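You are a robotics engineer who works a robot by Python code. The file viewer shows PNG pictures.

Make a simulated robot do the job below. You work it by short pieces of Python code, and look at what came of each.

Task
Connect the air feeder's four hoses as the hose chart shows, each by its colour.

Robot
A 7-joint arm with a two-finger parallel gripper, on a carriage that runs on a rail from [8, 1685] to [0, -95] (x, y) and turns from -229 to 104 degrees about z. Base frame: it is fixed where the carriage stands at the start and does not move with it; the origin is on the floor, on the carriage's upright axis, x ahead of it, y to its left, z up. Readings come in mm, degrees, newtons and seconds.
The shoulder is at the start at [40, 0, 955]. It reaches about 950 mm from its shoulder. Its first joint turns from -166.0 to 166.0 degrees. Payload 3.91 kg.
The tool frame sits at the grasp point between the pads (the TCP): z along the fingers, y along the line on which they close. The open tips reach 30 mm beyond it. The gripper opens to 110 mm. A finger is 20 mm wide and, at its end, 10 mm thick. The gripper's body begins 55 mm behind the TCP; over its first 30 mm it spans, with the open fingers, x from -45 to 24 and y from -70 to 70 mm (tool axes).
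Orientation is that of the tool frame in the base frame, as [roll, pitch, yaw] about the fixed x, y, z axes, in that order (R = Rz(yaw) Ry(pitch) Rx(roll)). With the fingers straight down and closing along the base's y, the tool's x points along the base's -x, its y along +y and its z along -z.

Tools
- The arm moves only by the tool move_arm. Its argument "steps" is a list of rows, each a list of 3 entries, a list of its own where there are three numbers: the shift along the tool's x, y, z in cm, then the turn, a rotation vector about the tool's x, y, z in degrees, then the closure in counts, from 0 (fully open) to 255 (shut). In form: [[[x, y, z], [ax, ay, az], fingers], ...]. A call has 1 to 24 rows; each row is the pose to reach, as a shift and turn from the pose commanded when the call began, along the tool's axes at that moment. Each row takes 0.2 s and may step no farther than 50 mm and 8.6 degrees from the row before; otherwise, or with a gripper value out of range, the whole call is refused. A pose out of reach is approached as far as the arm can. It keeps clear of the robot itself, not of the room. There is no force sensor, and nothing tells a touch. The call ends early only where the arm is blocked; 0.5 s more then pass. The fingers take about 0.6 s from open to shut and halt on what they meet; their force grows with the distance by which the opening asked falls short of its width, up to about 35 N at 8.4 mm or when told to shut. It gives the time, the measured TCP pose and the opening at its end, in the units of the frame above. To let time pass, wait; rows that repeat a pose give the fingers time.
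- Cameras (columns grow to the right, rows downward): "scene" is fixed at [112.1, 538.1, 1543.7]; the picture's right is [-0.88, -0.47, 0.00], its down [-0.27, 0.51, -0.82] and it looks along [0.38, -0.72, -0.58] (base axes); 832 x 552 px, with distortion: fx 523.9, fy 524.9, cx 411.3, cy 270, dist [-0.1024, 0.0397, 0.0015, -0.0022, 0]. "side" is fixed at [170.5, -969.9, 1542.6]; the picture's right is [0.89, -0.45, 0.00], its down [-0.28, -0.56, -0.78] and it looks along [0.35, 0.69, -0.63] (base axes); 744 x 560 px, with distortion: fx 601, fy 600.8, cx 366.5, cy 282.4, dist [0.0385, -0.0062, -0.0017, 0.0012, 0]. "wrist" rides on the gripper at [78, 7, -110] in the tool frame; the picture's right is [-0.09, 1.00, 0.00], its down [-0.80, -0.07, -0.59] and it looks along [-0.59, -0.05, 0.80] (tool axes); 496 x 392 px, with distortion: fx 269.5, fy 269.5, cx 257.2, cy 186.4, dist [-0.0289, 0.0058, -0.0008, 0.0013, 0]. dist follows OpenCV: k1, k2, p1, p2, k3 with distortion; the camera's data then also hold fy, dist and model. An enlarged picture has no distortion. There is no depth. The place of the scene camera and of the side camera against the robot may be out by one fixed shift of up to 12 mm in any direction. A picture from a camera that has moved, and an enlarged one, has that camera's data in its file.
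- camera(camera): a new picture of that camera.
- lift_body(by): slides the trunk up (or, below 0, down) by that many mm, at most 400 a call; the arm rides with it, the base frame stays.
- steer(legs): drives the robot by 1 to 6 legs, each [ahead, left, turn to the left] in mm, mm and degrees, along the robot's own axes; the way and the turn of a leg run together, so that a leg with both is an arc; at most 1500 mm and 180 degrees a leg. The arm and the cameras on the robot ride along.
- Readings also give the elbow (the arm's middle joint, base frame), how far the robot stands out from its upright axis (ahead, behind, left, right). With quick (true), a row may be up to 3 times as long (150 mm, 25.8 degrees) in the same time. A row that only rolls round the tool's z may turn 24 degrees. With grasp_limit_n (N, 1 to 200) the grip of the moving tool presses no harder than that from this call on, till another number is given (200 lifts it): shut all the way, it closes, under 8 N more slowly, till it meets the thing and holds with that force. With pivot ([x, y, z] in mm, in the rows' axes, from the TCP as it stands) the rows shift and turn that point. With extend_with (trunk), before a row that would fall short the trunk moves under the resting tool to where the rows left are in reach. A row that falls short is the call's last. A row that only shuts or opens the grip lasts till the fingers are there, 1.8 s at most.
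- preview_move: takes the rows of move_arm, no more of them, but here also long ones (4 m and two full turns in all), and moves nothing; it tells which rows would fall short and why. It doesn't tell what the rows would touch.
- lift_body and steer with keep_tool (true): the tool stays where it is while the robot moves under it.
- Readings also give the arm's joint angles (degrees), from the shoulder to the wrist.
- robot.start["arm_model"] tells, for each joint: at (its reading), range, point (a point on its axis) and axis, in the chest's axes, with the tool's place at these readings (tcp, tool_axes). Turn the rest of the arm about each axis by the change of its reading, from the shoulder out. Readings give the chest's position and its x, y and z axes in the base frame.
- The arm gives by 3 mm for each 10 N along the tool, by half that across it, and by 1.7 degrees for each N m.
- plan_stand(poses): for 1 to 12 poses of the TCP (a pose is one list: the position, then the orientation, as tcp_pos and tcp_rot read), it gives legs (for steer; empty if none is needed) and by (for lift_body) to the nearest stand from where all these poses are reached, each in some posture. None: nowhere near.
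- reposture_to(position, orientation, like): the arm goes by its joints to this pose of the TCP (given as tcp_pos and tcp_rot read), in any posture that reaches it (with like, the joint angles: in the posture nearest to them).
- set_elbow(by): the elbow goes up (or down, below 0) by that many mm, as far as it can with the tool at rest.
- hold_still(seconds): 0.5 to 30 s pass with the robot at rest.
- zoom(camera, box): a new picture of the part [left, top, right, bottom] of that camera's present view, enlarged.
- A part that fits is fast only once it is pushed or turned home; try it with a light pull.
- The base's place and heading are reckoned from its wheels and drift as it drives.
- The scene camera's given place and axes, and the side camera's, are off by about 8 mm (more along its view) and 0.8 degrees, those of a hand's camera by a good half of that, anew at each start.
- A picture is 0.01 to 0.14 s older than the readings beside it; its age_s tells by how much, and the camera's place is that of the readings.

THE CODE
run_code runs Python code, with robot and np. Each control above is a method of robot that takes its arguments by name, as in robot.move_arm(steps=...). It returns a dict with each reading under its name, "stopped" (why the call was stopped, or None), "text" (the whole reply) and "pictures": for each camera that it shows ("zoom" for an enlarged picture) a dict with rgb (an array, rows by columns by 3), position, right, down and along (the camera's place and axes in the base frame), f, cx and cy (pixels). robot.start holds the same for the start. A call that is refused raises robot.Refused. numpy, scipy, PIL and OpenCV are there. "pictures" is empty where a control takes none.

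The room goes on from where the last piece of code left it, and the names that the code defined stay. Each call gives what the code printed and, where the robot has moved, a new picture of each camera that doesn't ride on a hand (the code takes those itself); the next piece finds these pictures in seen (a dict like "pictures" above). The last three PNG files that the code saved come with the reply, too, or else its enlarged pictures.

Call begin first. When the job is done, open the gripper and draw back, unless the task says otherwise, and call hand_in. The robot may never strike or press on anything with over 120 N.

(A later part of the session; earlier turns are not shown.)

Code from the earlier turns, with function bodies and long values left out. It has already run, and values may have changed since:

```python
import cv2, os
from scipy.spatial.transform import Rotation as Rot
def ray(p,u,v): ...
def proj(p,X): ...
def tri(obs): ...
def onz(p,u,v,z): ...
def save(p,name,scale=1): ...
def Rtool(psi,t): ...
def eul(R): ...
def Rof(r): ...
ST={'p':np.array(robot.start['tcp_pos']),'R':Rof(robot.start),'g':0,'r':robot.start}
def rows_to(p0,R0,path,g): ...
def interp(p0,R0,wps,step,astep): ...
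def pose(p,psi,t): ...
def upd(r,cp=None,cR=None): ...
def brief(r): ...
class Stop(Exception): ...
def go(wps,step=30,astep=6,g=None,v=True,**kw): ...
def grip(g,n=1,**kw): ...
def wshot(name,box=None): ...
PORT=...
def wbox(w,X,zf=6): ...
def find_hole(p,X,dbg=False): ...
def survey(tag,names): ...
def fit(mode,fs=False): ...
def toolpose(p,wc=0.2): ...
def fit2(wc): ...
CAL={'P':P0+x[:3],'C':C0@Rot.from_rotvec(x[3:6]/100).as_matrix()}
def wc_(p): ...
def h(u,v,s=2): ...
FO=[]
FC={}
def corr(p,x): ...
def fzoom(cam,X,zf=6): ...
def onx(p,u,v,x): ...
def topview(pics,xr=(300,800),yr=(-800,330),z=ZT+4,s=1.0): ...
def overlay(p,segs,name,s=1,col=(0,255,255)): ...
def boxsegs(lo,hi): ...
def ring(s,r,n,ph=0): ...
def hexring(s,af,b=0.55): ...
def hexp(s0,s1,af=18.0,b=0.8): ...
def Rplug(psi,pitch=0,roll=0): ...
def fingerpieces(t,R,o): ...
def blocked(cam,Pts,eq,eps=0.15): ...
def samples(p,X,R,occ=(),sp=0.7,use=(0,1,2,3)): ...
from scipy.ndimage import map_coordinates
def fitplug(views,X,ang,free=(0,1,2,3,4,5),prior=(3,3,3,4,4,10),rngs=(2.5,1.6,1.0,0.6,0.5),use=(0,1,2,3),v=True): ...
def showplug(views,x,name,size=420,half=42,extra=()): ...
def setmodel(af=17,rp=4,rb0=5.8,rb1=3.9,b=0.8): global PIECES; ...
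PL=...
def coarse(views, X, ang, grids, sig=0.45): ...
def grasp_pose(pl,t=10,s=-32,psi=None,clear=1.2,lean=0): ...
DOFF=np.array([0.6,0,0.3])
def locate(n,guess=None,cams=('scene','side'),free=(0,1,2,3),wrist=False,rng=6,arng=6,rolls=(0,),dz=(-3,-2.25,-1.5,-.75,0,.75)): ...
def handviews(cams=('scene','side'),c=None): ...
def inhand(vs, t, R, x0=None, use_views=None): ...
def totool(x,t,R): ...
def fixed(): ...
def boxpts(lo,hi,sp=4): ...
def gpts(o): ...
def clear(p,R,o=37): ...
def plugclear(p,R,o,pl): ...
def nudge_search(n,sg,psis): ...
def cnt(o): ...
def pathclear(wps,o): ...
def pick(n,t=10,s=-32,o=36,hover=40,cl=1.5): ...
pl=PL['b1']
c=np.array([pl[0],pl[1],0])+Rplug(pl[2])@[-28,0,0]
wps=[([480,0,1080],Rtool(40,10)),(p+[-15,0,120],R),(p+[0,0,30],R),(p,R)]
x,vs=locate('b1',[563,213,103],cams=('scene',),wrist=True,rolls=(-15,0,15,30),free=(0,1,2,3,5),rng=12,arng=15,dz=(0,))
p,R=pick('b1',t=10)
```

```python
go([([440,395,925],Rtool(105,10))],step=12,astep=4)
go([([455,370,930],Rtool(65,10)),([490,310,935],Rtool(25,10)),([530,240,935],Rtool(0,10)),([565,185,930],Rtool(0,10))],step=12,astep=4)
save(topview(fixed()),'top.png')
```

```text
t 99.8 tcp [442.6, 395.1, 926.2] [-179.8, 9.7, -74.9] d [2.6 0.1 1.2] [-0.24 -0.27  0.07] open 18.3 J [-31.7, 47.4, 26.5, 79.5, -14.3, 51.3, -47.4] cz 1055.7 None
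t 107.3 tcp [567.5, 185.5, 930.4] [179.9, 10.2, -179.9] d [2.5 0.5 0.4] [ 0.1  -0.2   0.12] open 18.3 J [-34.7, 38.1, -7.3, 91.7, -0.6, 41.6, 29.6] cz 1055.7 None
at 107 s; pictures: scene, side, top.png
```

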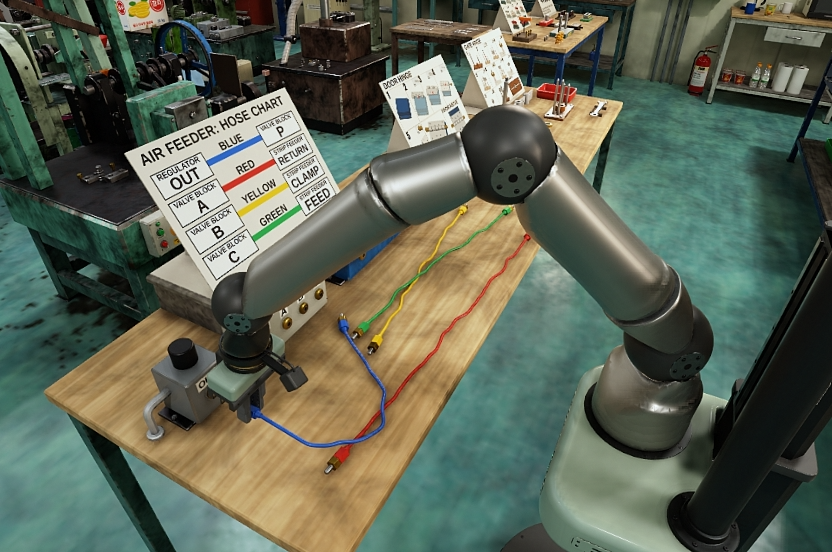

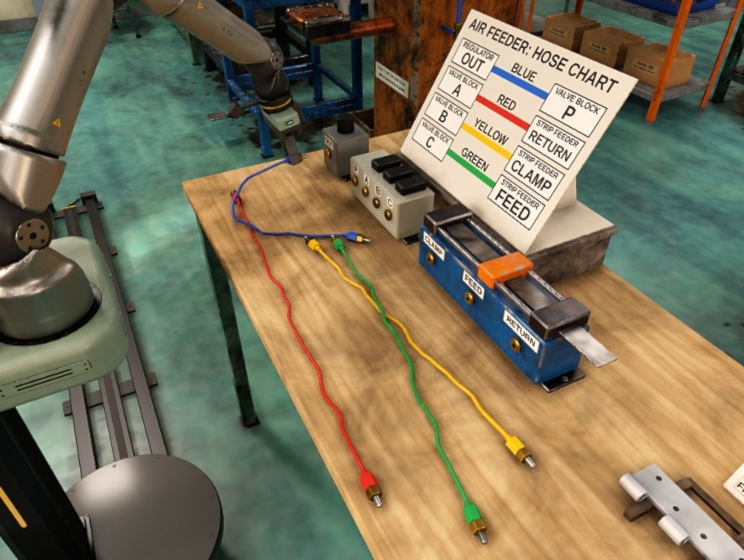

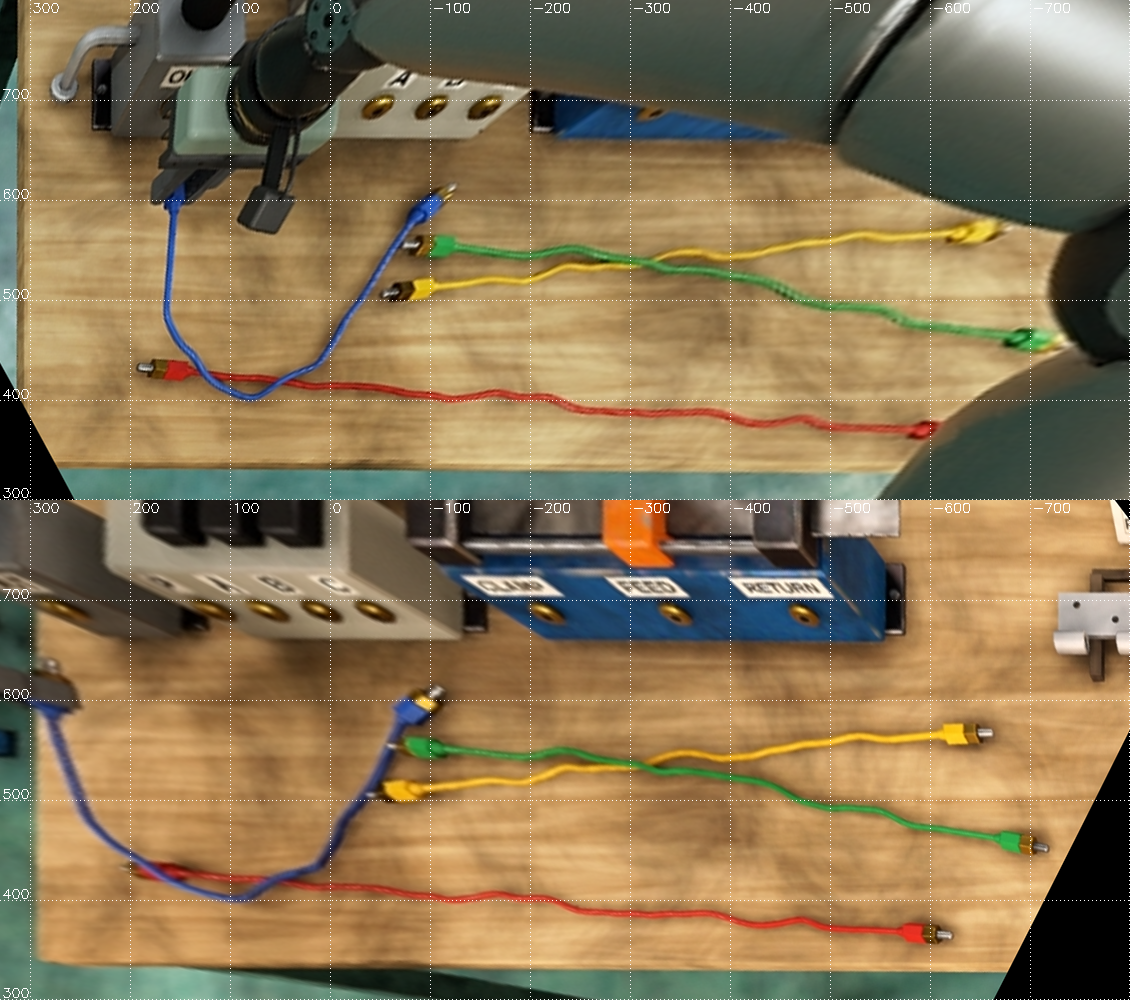

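```python
PSI=-0.37;AX=Rplug(PSI)[:,0]
FOBS={(o[0],o[1]):ray(corr(o[2],FC[o[0]]),*o[3]) for o in FO}
def shift_to(p,od,X):
    o,d=od;q=dict(p);v=X-o;q['position']=p['position']+(v-d*(v@d));return q
def circ(X,r,n=32):
    return X+ring(0,r,n)@Rplug(PSI).T
def portviews(n,cams=('side','scene'),needhole=True):
    w=wc_(wshot('tmp'));t,R=w['et'],w['eR'];c=t+R@[-18,0,27]
    z=wc_(wshot('tmpz',wbox(w,c,4)));e=find_hole(z,PORT[n]) if needhole else None;sh=np.zeros(3)
    if e is not None:
        z2=shift_to(z,ray(z,*e[0]),PORT[n]);sh=z2['position']-z['position'];z=z2;print('wrist shift',sh,'hole',np.round(e[1],1))
    elif needhole:print('no hole in wrist view')
    t=t+sh;occ=fingerpieces(t,R,ST['r']['opening']/2)
    vs=[z]+[shift_to(fzoom(cam,c),FOBS[(cam,n)],PORT[n]) for cam in cams]
    for q in vs:q['occ']=occ
    return vs,t,R
def measure(n,x0=None,cams=('side','scene'),fitv=None,name='a.png',needhole=True):
    vs,t,R=portviews(n,cams,needhole);fv=vs if fitv is None else [vs[i] for i in fitv]
    if x0 is None and ST.get('hand') is not None:
        pt,Rt=ST['hand'];Rw=R@Rt;e=Rot.from_matrix(Rw).as_euler('ZYX',degrees=True);x0=np.r_[t+R@pt,e[0],-e[1],e[2]]
        X,a,sc=coarse(fv,x0[:3],x0[3:],[np.arange(-2,2.1,.5),np.arange(-1.5,1.6,.5),np.arange(-2,2.1,.5),[0],[0],[0]]);x0=np.r_[X,a]
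    x=inhand(fv,t,R,x0);ST['hand']=(R.T@(x[:3]-t),R.T@Rplug(*x[3:]))
    rel=(x[:3]-PORT[n])@Rplug(PSI);print('REL tip (along,left,up)',rel,'angles',x[3]-PSI,x[4],'in tool',ST['hand'][0],ST['hand'][1][:,0]*57.3)
    showplug(vs,x,name,460,36,extra=[circ(PORT[n],4.7)]);ST['last']=(x,vs,t,R)
    return x,rel
def correct(n,gap,x,dang=True,step=5):
    # move so the tip is gap before the hole, axis along the port's
    t,R=ST['last'][2:];a=Rplug(*x[3:])[:,0]
    dR=Rot.align_vectors([AX],[a])[0].as_matrix() if dang else np.eye(3)
    tip=PORT[n]-AX*gap;tn=tip+dR@(t-x[:3])
    p=ST['cp']+(tn-t);Rn=dR@ST['cR'];c=clear(p,Rn,20)[0]
    print('move',tn-t,'clear',c)
    go([(p,Rn)],step=step,astep=2)
ST['hand']=None
R=Rtool(PSI,10);p=PORT['OUT']-AX*15-R@[-31.8,0,30.2]-[2,0,0.4]
print(pathclear([(p,R)],20));go([(p,R)],step=8)
x,rel=measure('OUT')
```

```text
38.4
t 108.6 tcp [599.4, 182.1, 923.5] [180.0, 10.3, 179.6] d [ 1.2   0.23 -0.75] [-0.   -0.3  -0.03] open 18.3 J [-32.3, 42.1, -6.9, 85.1, -0.1, 43.9, 27.9] cz 1055.7 None
wrist shift [ 0.53 -0.18  0.64] hole [36.4 48.4]
score 2.2108869538232723
plug tip [639.19 180.62 899.5 ] psi,pitch,roll [ 0.16 -0.14 -0.71] n [119, 156, 50] med 0.089
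REL tip (along,left,up) [-12.56  -1.    -0.93] angles 0.5267645120622333 -0.14068653003062745 in tool [-34.34  -0.2   31.48] [-56.38   0.57  10.2 ]
at 109 s; pictures: scene, side, a.png
```

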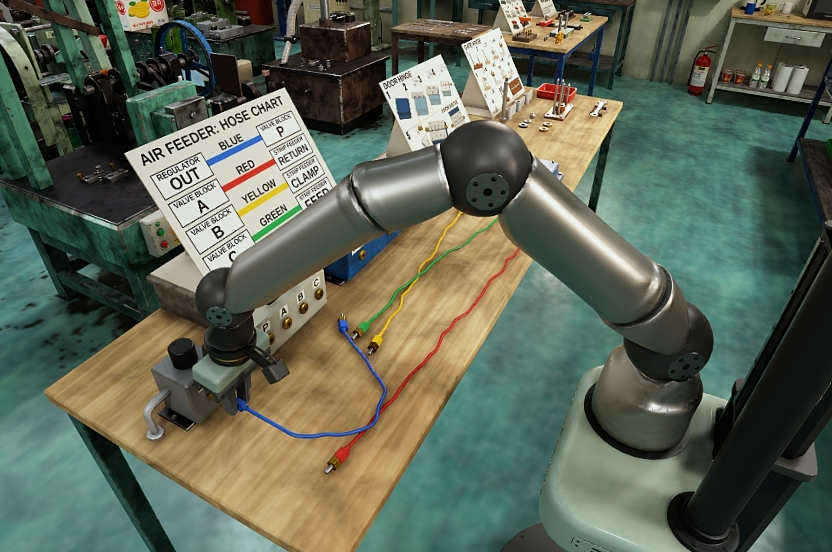

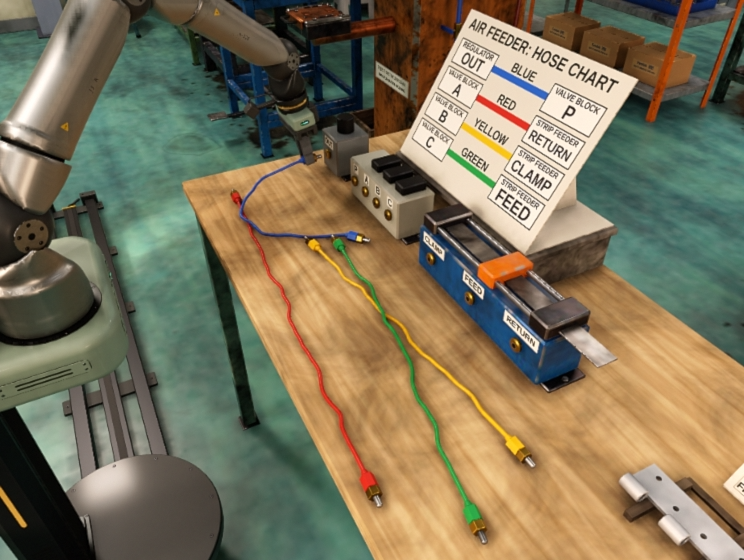

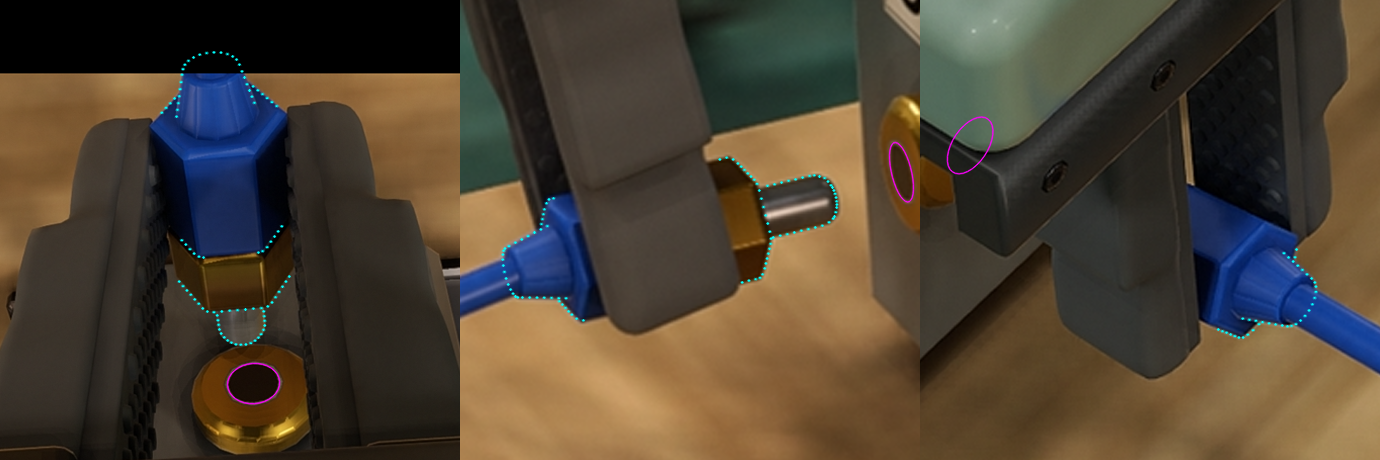

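```python
correct('OUT',10,x)
x,rel=measure('OUT')
vs,t,R=ST['last'][1:]
for sub in([0,1],[1,2],[0,2]):
    xx=fitplug([vs[i] for i in sub],x[:3],x[3:],rngs=(.8,.5),v=False);print(sub,(xx[:3]-PORT['OUT'])@Rplug(PSI),xx[3:])
```

```text
move [2.51 1.34 0.83] clear 35.8
t 109.1 tcp [601.8, 183.2, 924.0] [-179.9, 10.2, 179.1] d [ 1.09 -0.01 -1.08] [-0.1  -0.06 -0.02] open 18.3 J [-32.4, 42.5, -7.1, 84.3, 0.0, 44.4, 28.4] cz 1055.7 None
wrist shift [ 0.59 -0.46  0.72] hole [42.7 47.3]
plug tip [641.99 182.01 899.89] psi,pitch,roll [-0.3  -0.15 -0.33] n [117, 155, 50] med 0.089
REL tip (along,left,up) [-9.77  0.42 -0.54] angles 0.07023292341933929 -0.14759757711256805 in tool [-34.49  -0.24  32.12] [-56.37   0.63  10.24]
[0, 1] [-9.73  0.35 -0.51] [-0.55  0.07 -0.38]
[1, 2] [-9.86  0.36 -0.64] [-0.22 -0.24 -1.33]
[0, 2] [-10.08   0.45   0.09] [-0.44  0.01 -0.47]
at 109 s; pictures: scene, side, a.png
```

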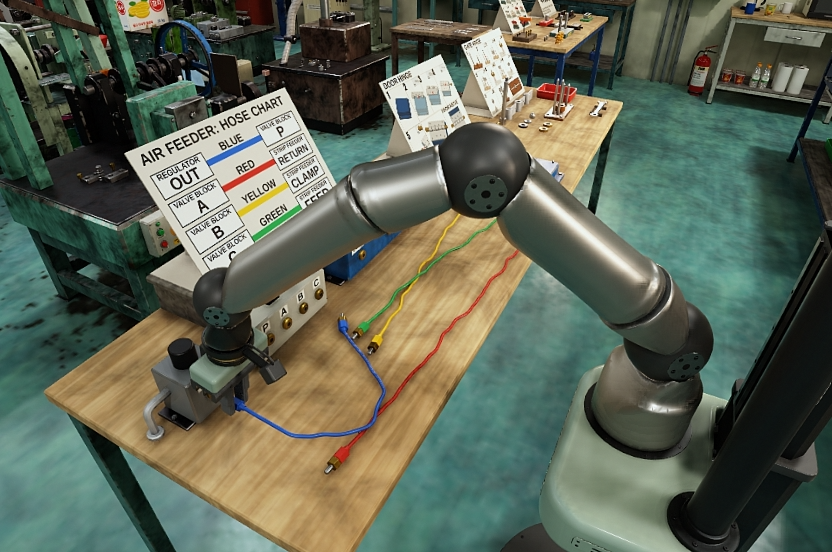

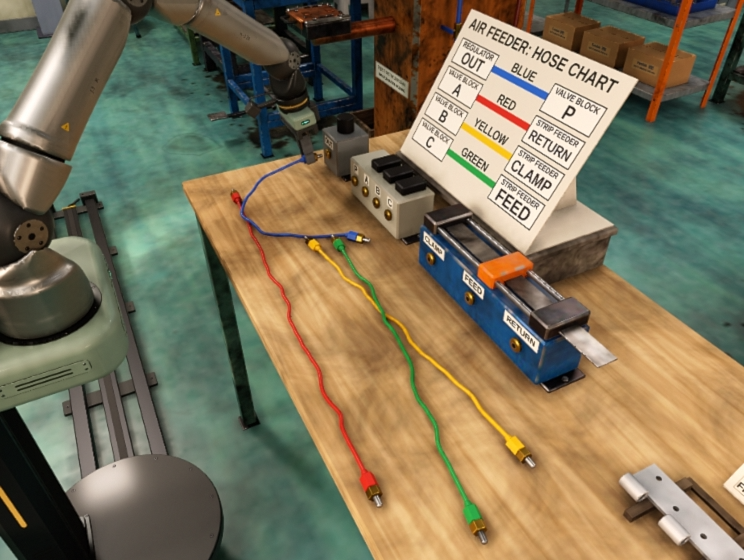

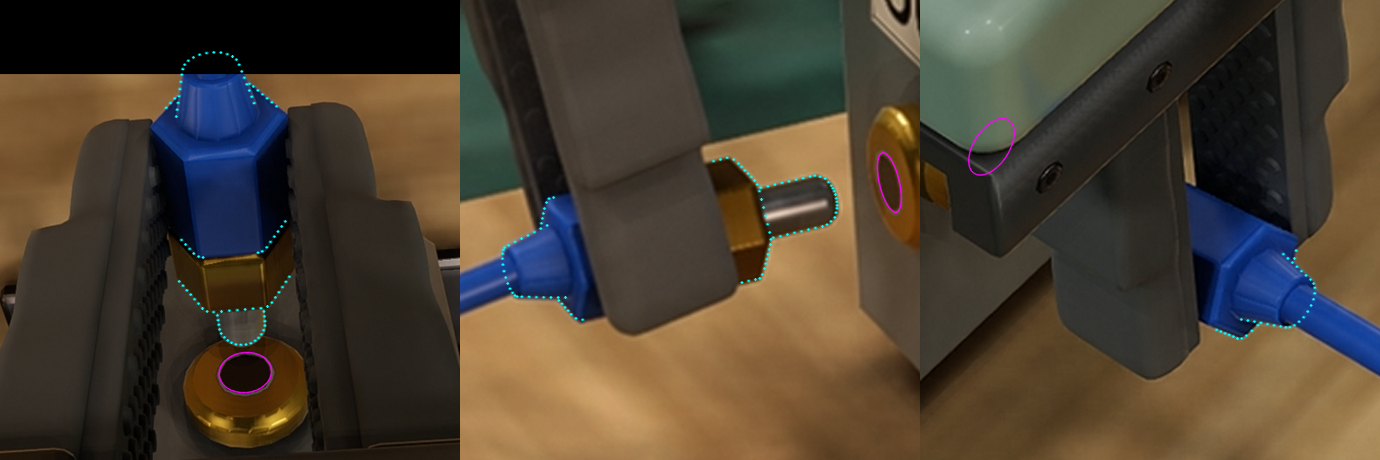

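```python
def find_ring(p,X,rng=3.0):
    g=cv2.GaussianBlur(np.sqrt(p['rgb'][...,2].astype(np.float32)+4),(0,0),0.7);k=p['f']/np.dot(X-p['position'],p['along'])
    C=[proj(p,circ(X,r,48)) for r in(4.0,4.85,5.8)];u0=proj(p,X)[0];best=np.zeros(2)
    for st,n in((1.0,int(rng*k)),(0.2,6)):
        o=np.stack(np.meshgrid(*[np.arange(-n,n+1)*st]*2),-1).reshape(-1,2)+best
        v=[map_coordinates(g,[c[None,:,1]+o[:,1:2],c[None,:,0]+o[:,0:1]],order=1,mode='nearest') for c in C]
        sc=np.clip(np.minimum(v[1]-v[0],v[1]-v[2]),-1,2).mean(1);best=o[sc.argmax()]
    return u0+best,sc.max()
def portviews(n,cams=('side','scene'),needhole=True):
    w=wc_(wshot('tmp'));t,R=w['et'],w['eR'];c=t+R@[-15,0,27]
    z=wc_(wshot('tmpz',wbox(w,c,3.8)));sh=np.zeros(3)
    if needhole:
        uv,sc=find_ring(z,PORT[n])
        if sc>0.3:
            z2=shift_to(z,ray(z,*uv),PORT[n]);sh=z2['position']-z['position'];z=z2
        print('wrist shift',sh,'ring score',round(sc,2))
    t=t+sh;occ=fingerpieces(t,R,ST['r']['opening']/2)
    vs=[z]+[shift_to(fzoom(cam,c),FOBS[(cam,n)],PORT[n]) for cam in cams]
    blk=np.vstack([circ(PORT[n],9.5,16),circ(PORT[n]+AX*25,11,16)])
    for q in vs:q['occ']=occ+[blk]
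    return vs,t,R
x,rel=measure('OUT',name=None)
correct('OUT',3,x,dang=False)
x,rel=measure('OUT',name='a.png',needhole=False,fitv=[1,2])
P_AL=ST['cp'].copy();G_AL=rel[0]
go([(ST['cp']+AX*(6-rel[0]),ST['cR'])],step=1.5)
x,rel=measure('OUT',name='b.png',needhole=False,fitv=[1,2])
```

```text
wrist shift [ 0.46 -0.48  0.57] ring score 2.0
plug tip [641.96 181.99 899.89] psi,pitch,roll [-0.36 -0.1  -0.62] n [128, 155, 49] med 0.106
REL tip (along,left,up) [-9.8   0.4  -0.54] angles 0.013153721210260316 -0.1003693352088166 in tool [-34.61  -0.24  31.99] [-56.38   0.58  10.2 ]
move [ 6.8  -0.44  0.54] clear 29.0
t 110.0 tcp [609.4, 182.2, 926.7] [-179.9, 10.2, 179.1] d [ 1.89 -0.57  1.08] [-0.1  -0.06 -0.02] open 18.3 J [-32.0, 43.2, -7.0, 82.9, 0.1, 45.2, 28.0] cz 1055.7 None
plug tip [648.12 181.24 900.91] psi,pitch,roll [-0.59  0.01 -0.82] n [153, 49] med 0.09
REL tip (along,left,up) [-3.63 -0.32  0.48] angles -0.21505154829623063 0.013043495631574784 in tool [-34.76  -0.66  31.79] [-56.4    0.33  10.1 ]
t 111.6 tcp [616.6, 182.2, 926.0] [-179.9, 9.8, 179.0] d [-0.55 -0.51  0.38] [-0.09  0.34 -0.12] open 18.3 J [-31.4, 44.3, -6.8, 80.6, 0.2, 46.6, 27.6] cz 1055.7 None
plug tip [655.79 181.84 900.29] psi,pitch,roll [ 0.02 -0.67  0.41] n [126, 79] med 0.077
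REL tip (along,left,up) [ 4.02  0.33 -0.13] angles 0.38533351126817633 -0.6680580381001245 in tool [-33.69  -0.03  31.93] [-56.31   0.96  10.58]
at 112 s; pictures: scene, side, a.png, b.png
```

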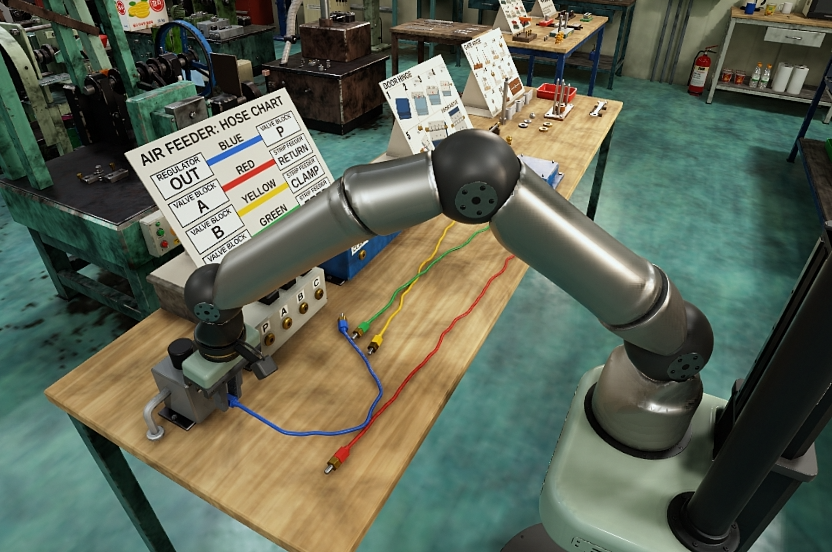

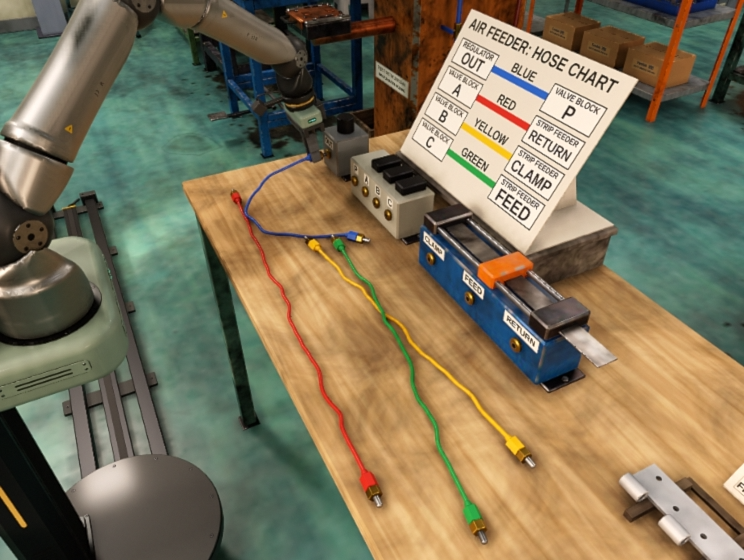

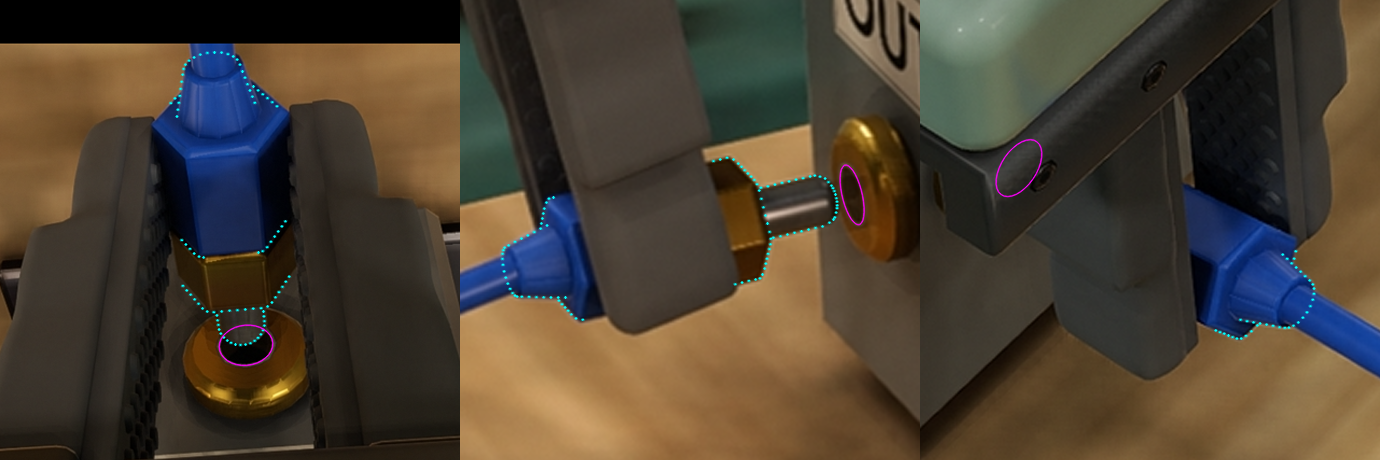

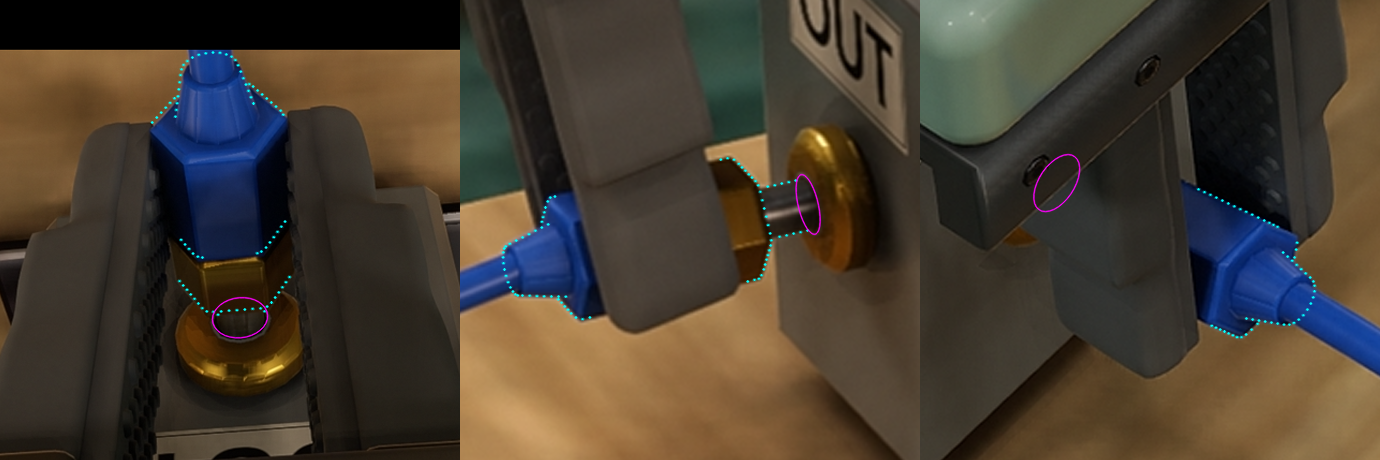

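```python
def depthcmd():return G_AL+(ST['cp']-P_AL)@AX
for d in(5,4,3):
    go([(ST['cp']+AX*d,ST['cR'])],step=1.5)
    print('cmd depth',depthcmd())
    x,rel=measure('OUT',name='b%d.png'%d,needhole=False,fitv=[1,2])
    if depthcmd()-rel[0]>5:break
```

```text
t 112.7 tcp [620.0, 182.6, 925.5] [-179.9, 9.8, 179.0] d [-2.15 -0.07 -0.12] [-0.09  0.34 -0.12] open 18.3 J [-31.2, 45.0, -6.8, 79.4, 0.3, 47.3, 27.5] cz 1054.8 None
cmd depth 10.99999999999994
plug tip [659.97 181.68 900.35] psi,pitch,roll [-0.29 -0.65  1.18] n [115, 79] med 0.07
REL tip (along,left,up) [ 8.21  0.2  -0.07] angles 0.08309049817821312 -0.6503612407085504 in tool [-33.81  -0.3   31.86] [-56.31   0.69  10.56]
t 113.6 tcp [622.1, 182.4, 924.5] [-180.0, 9.4, 179.0] d [-4.05 -0.25 -1.12] [ 0.01  0.74 -0.1 ] open 18.3 J [-30.9, 45.4, -6.7, 78.6, 0.4, 47.9, 27.2] cz 1054.8 None
cmd depth 14.999999999999925
plug tip [661.18 181.59 900.4 ] psi,pitch,roll [-0.34 -0.95  0.33] n [112, 92] med 0.07
REL tip (along,left,up) [ 9.42  0.11 -0.03] angles 0.03348240958477938 -0.9520409473410416 in tool [-32.21  -0.11  31.53] [-56.3    0.6   10.67]
at 114 s; pictures: scene, side, b5.png, b4.png
```

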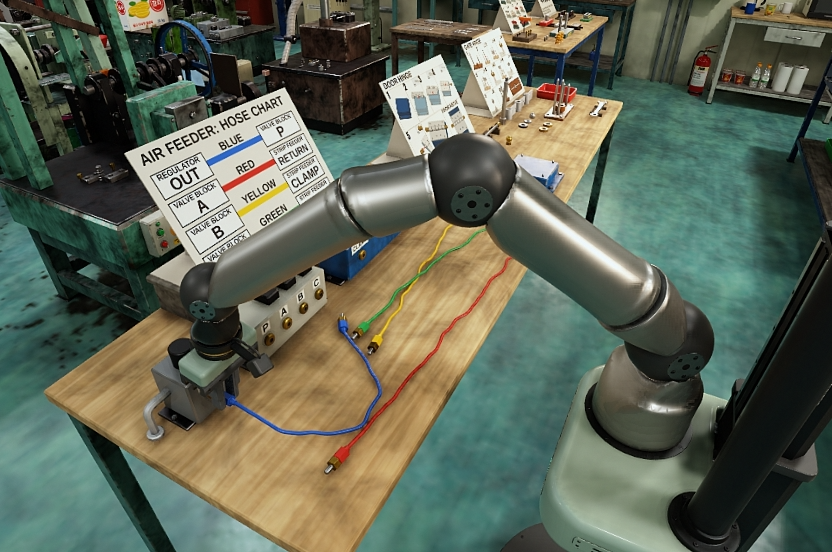

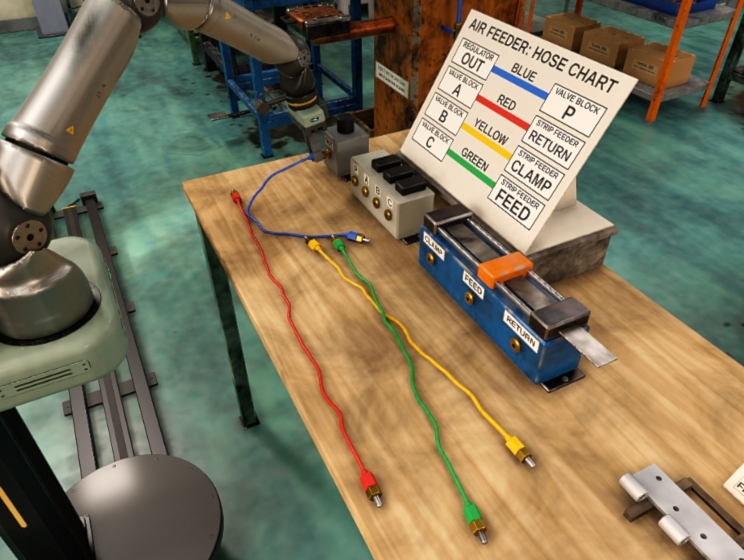

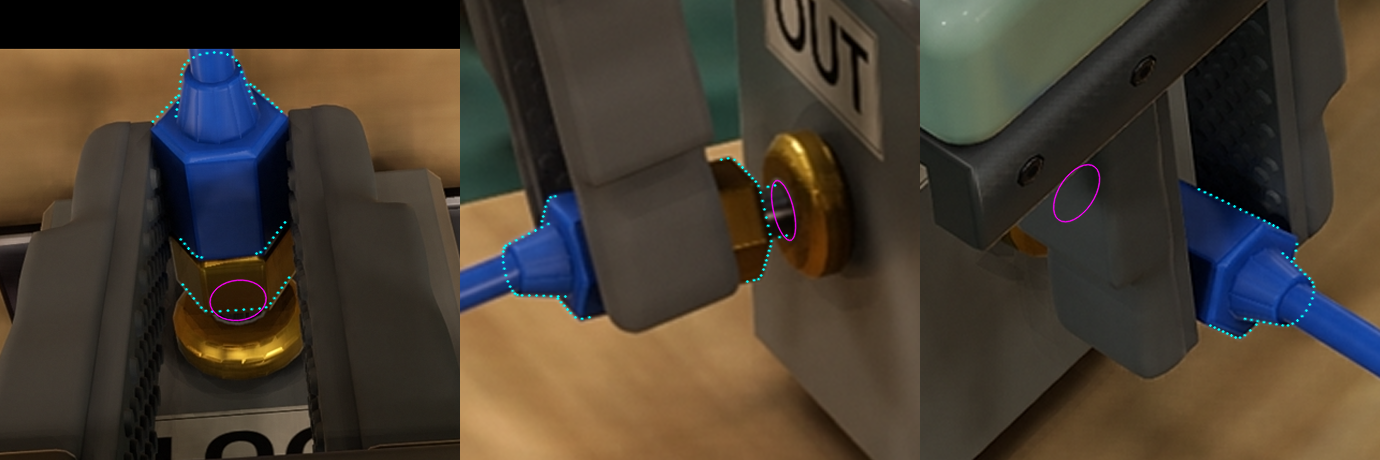

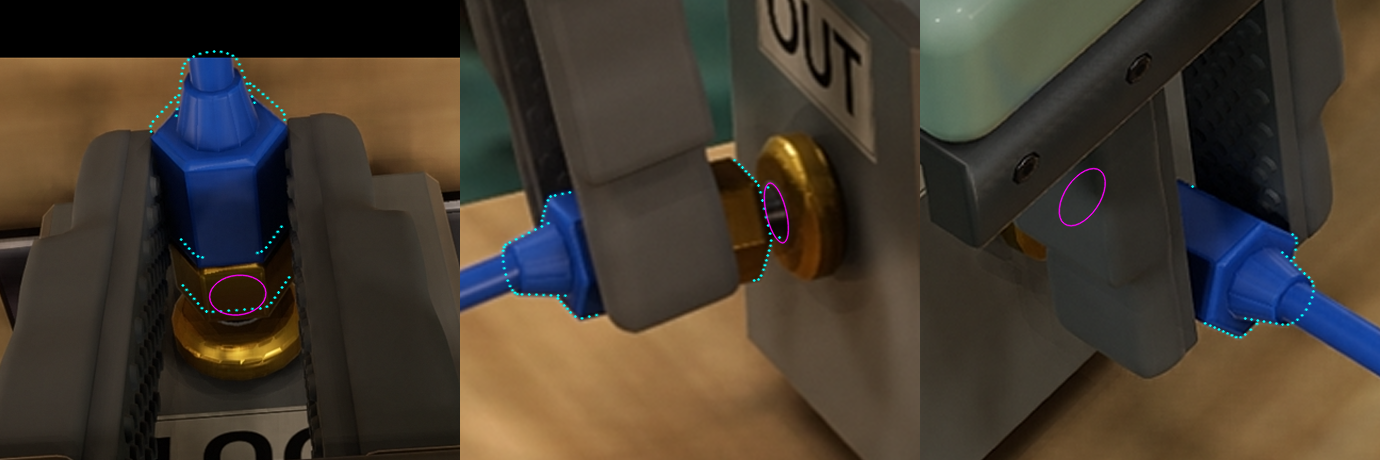

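```python
def slip(z0,z1):
    # shift of the sleeve in wrist picture (px), both zooms have own cx,cy
    def crop(z):
        c=CAL['C'].T@(np.array([6,0,23])-CAL['P']);u=c[0]/c[2]*z['f']+z['cx'];v=c[1]/c[2]*z['f']+z['cy']
        return cv2.getRectSubPix(cv2.cvtColor(z['rgb'],cv2.COLOR_RGB2GRAY).astype(np.float32),(80,150),(u,v))
    a,b=crop(z0),crop(z1);m=cv2.matchTemplate(b,a[20:-20,8:-8],cv2.TM_CCOEFF_NORMED);j=np.unravel_index(m.argmax(),m.shape)
    return (j[1]-8,j[0]-20,round(float(m.max()),2))
z0=ST['last'][1][0]
for d in(1.5,1.5):
    go([(ST['cp']+AX*d,ST['cR'])],step=1.5)
    print('cmd depth',depthcmd())
    x,rel=measure('OUT',name='b.png',needhole=False,fitv=[1,2]);print('slip',slip(z0,ST['last'][1][0]))
    if rel[0]>13:break
```

```text
t 114.1 tcp [623.2, 181.2, 926.7] [-179.9, 9.3, 179.0] d [-4.45 -1.44  1.08] [-0.09  0.84 -0.12] open 18.3 J [-30.9, 45.5, -6.6, 78.2, 0.5, 48.3, 27.2] cz 1054.8 None
cmd depth 16.49999999999998
plug tip [661.82 181.69 900.34] psi,pitch,roll [-0.25 -1.12 -0.49] n [109, 64] med 0.079
REL tip (along,left,up) [10.06  0.22 -0.09] angles 0.12307256473717443 -1.1159559402475037 in tool [-31.72   0.2   31.96] [-56.27   0.74  10.77]
slip (np.int64(0), np.int64(0), 1.0)
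t 114.7 tcp [627.2, 183.3, 926.2] [-180.0, 9.4, 179.0] d [-1.95  0.67  0.58] [ 0.01  0.74 -0.1 ] open 18.3 J [-30.7, 45.8, -6.6, 77.7, 0.5, 48.4, 27.1] cz 1054.8 None
cmd depth 18.00000000000003
plug tip [664.8  181.51 900.17] psi,pitch,roll [-0.52 -1.04 -0.67] n [108, 61] med 0.067
REL tip (along,left,up) [13.04  0.06 -0.25] angles -0.1482086772078035 -1.0420135599170923 in tool [-31.96  -1.07  32.06] [-56.28   0.46  10.77]
slip (np.int64(0), np.int64(0), 0.99)
at 115 s; pictures: scene, side, b.png
```

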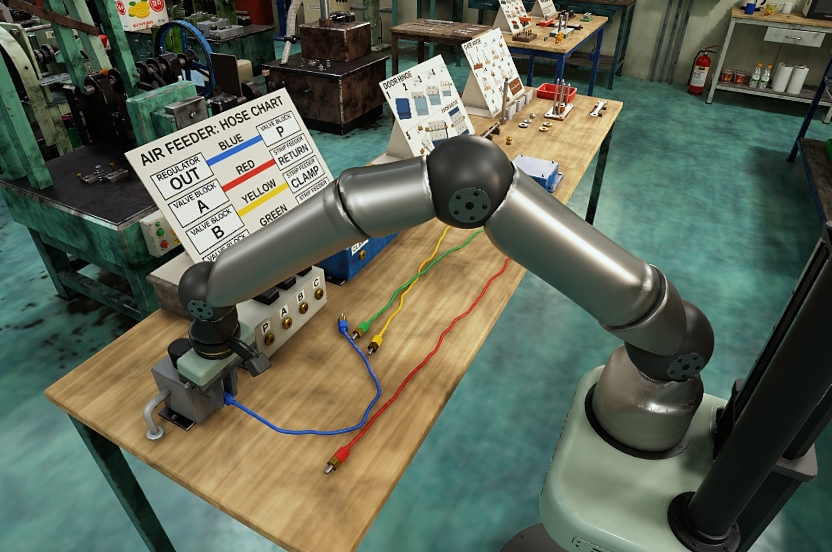

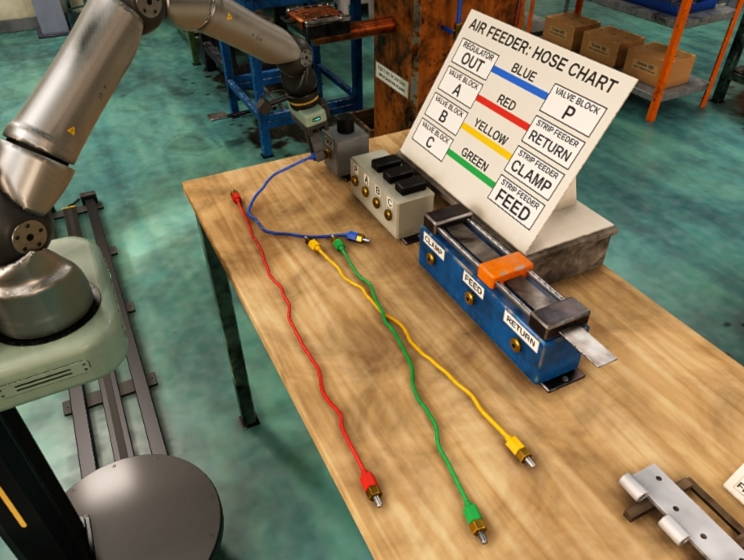

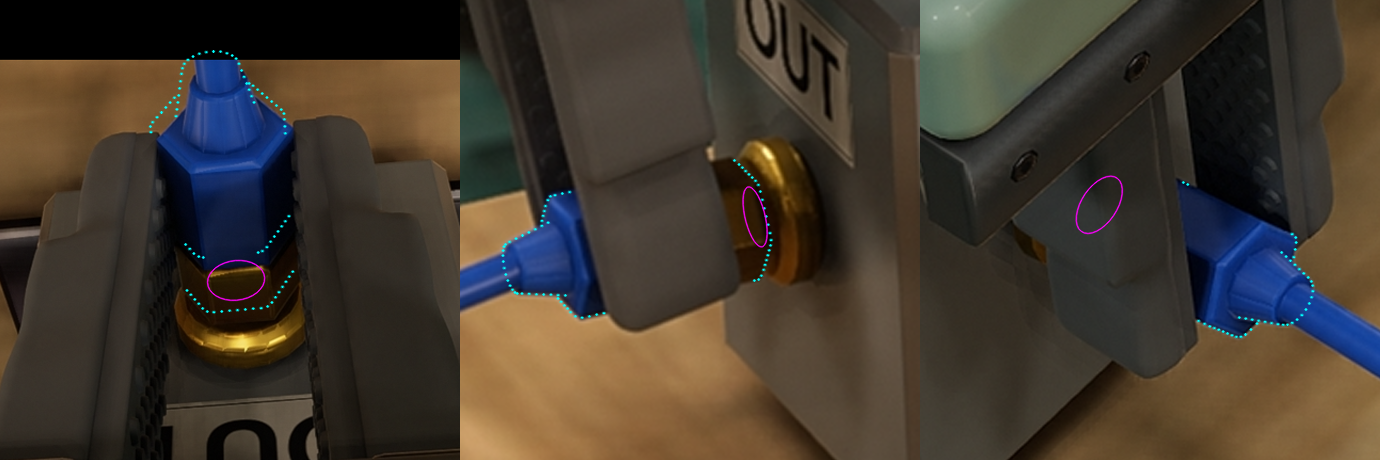

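```python
for d in(2,-6.5,-3):
    go([(ST['cp']+AX*d,ST['cR'])],step=1.5)
    print('cmd depth',depthcmd())
    x,rel=measure('OUT',name='b.png',needhole=False,fitv=[1,2]);print('slip',slip(z0,ST['last'][1][0]))
```

```text
t 115.2 tcp [626.3, 180.9, 926.3] [-179.9, 9.3, 179.0] d [-4.85 -1.72  0.68] [-0.09  0.84 -0.12] open 18.3 J [-30.7, 46.0, -6.6, 77.3, 0.5, 48.7, 27.0] cz 1054.8 None
cmd depth 20.000000000000025
plug tip [666.02 181.38 900.53] psi,pitch,roll [-0.75 -0.64 -0.69] n [70, 63] med 0.064
REL tip (along,left,up) [14.27 -0.06  0.1 ] angles -0.3786667572634157 -0.638070006296838 in tool [-32.63  -0.06  31.77] [-56.36   0.24  10.34]
slip (np.int64(0), np.int64(0), 0.99)
t 116.3 tcp [626.0, 180.7, 925.9] [179.9, 10.0, 179.1] d [ 1.35 -1.96  0.28] [0.1  0.14 0.01] open 18.3 J [-30.8, 45.4, -6.7, 78.5, 0.3, 47.3, 27.1] cz 1055.9 None
cmd depth 13.49999999999999
plug tip [666.06 181.5  900.27] psi,pitch,roll [-0.32 -0.54 -0.43] n [71, 46] med 0.065
REL tip (along,left,up) [14.3   0.06 -0.16] angles 0.0498562408726555 -0.5441923434406394 in tool [-34.99   0.16  32.5 ] [-56.32   0.58  10.55]
slip (np.int64(0), np.int64(0), 0.99)
t 116.9 tcp [627.8, 183.7, 925.0] [179.9, 10.5, 179.0] d [ 6.15  1.02 -0.62] [ 0.09 -0.36 -0.09] open 18.3 J [-31.1, 45.1, -6.9, 79.2, 0.1, 46.4, 27.4] cz 1055.9 None
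cmd depth 10.499999999999996
plug tip [666.18 181.28 900.54] psi,pitch,roll [-0.66  0.24 -1.7 ] n [69, 44] med 0.076
REL tip (along,left,up) [14.42 -0.16  0.11] angles -0.28595847157884546 0.24225631291666203 in tool [-35.59  -0.78  31.59] [-56.41   0.28  10.05]
slip (np.int64(0), np.int64(0), 0.99)
at 117 s; pictures: scene, side, b.png
```

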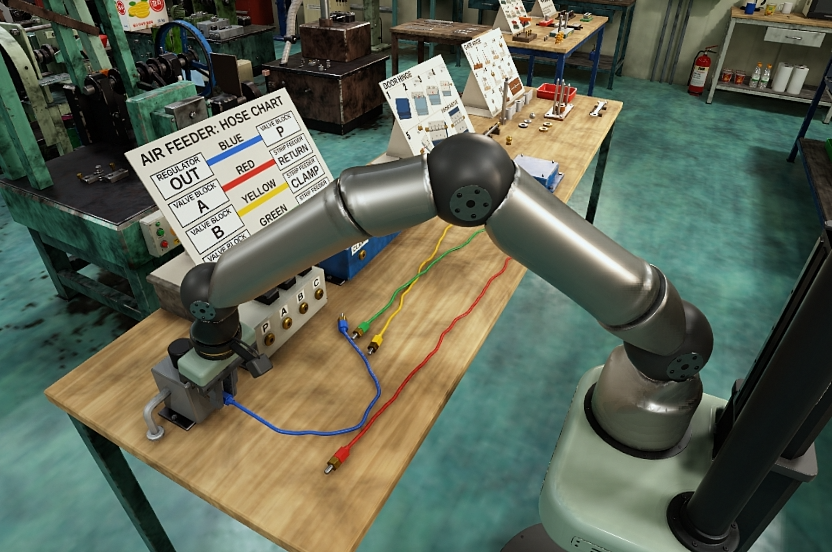

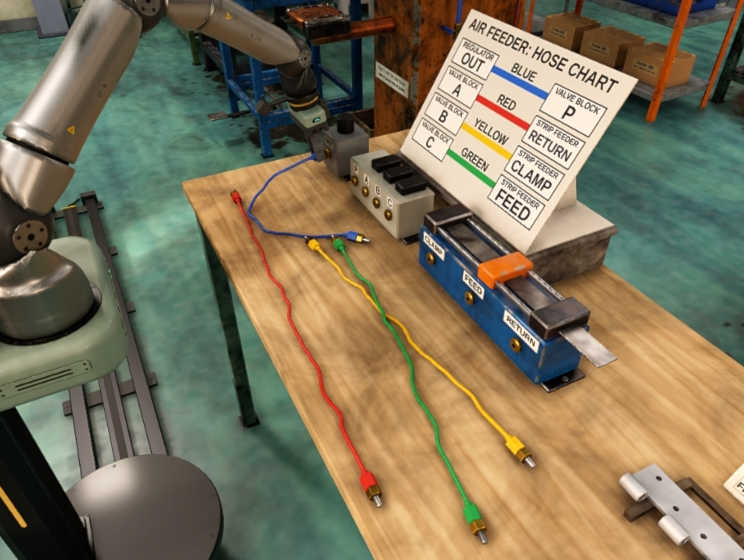

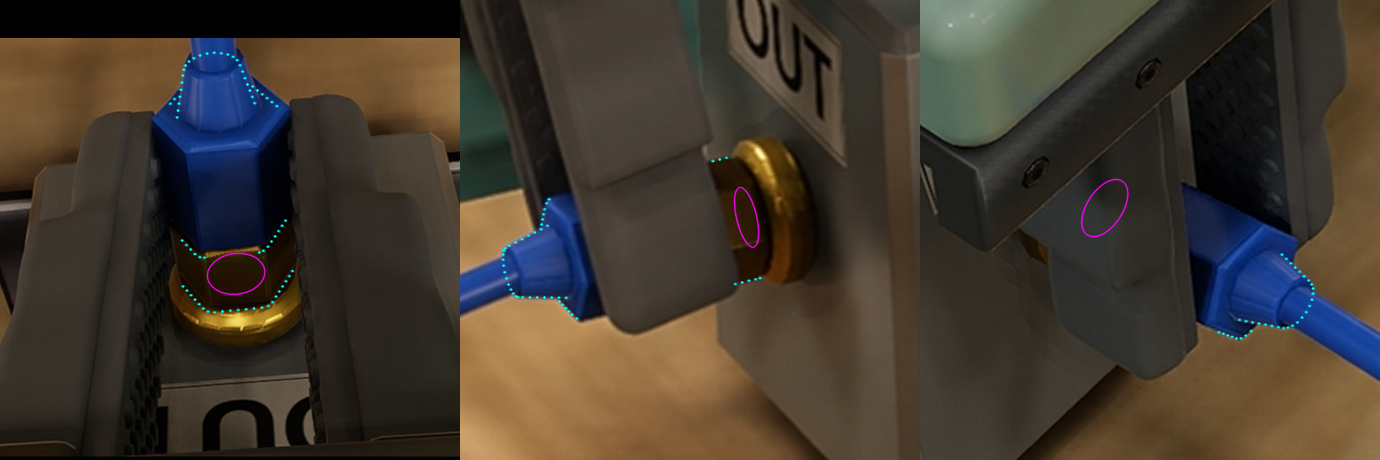

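```python
def release():
    go([(ST['cp']+AX*(14.2-depthcmd()),ST['cR'])],step=2,v=False)
    grip(cnt(32))
    p=ST['cp']-ST['cR'][:,2]*28
    go([(p,ST['cR'])],step=10,v=False);go([(p+[-30,0,60],ST['cR'])],step=25,v=False);ST['hand']=None
release()
go([([480,100,1080],Rtool(0,10)),([380,-350,1150],Rtool(0,10))],step=45)
save(topview(fixed()),'top.png')
x,vs=locate('b2',[612,-112,-48],rolls=(-15,0,15,30),free=(0,1,2,3,5),rng=12,arng=15,dz=(0,));showplug(vs,x,'a.png',500,60)
```

```text
opening 32.5
t 124.2 tcp [380.6, -348.7, 1150.9] [-179.9, 10.0, -180.0] d [0.6 1.3 0.9] [-0.1   0.   -0.02] open 32.5 J [1.3, 1.7, -39.2, 107.8, 8.4, 63.4, -43.8] cz 1055.9 None
b2 score 2.01 plug tip [ 609.66 -117.28  859.46] psi,pitch,roll [-51.91   0.    -0.92] n [241, 248] med 0.113
at 124 s; pictures: scene, side, top.png, a.png
```

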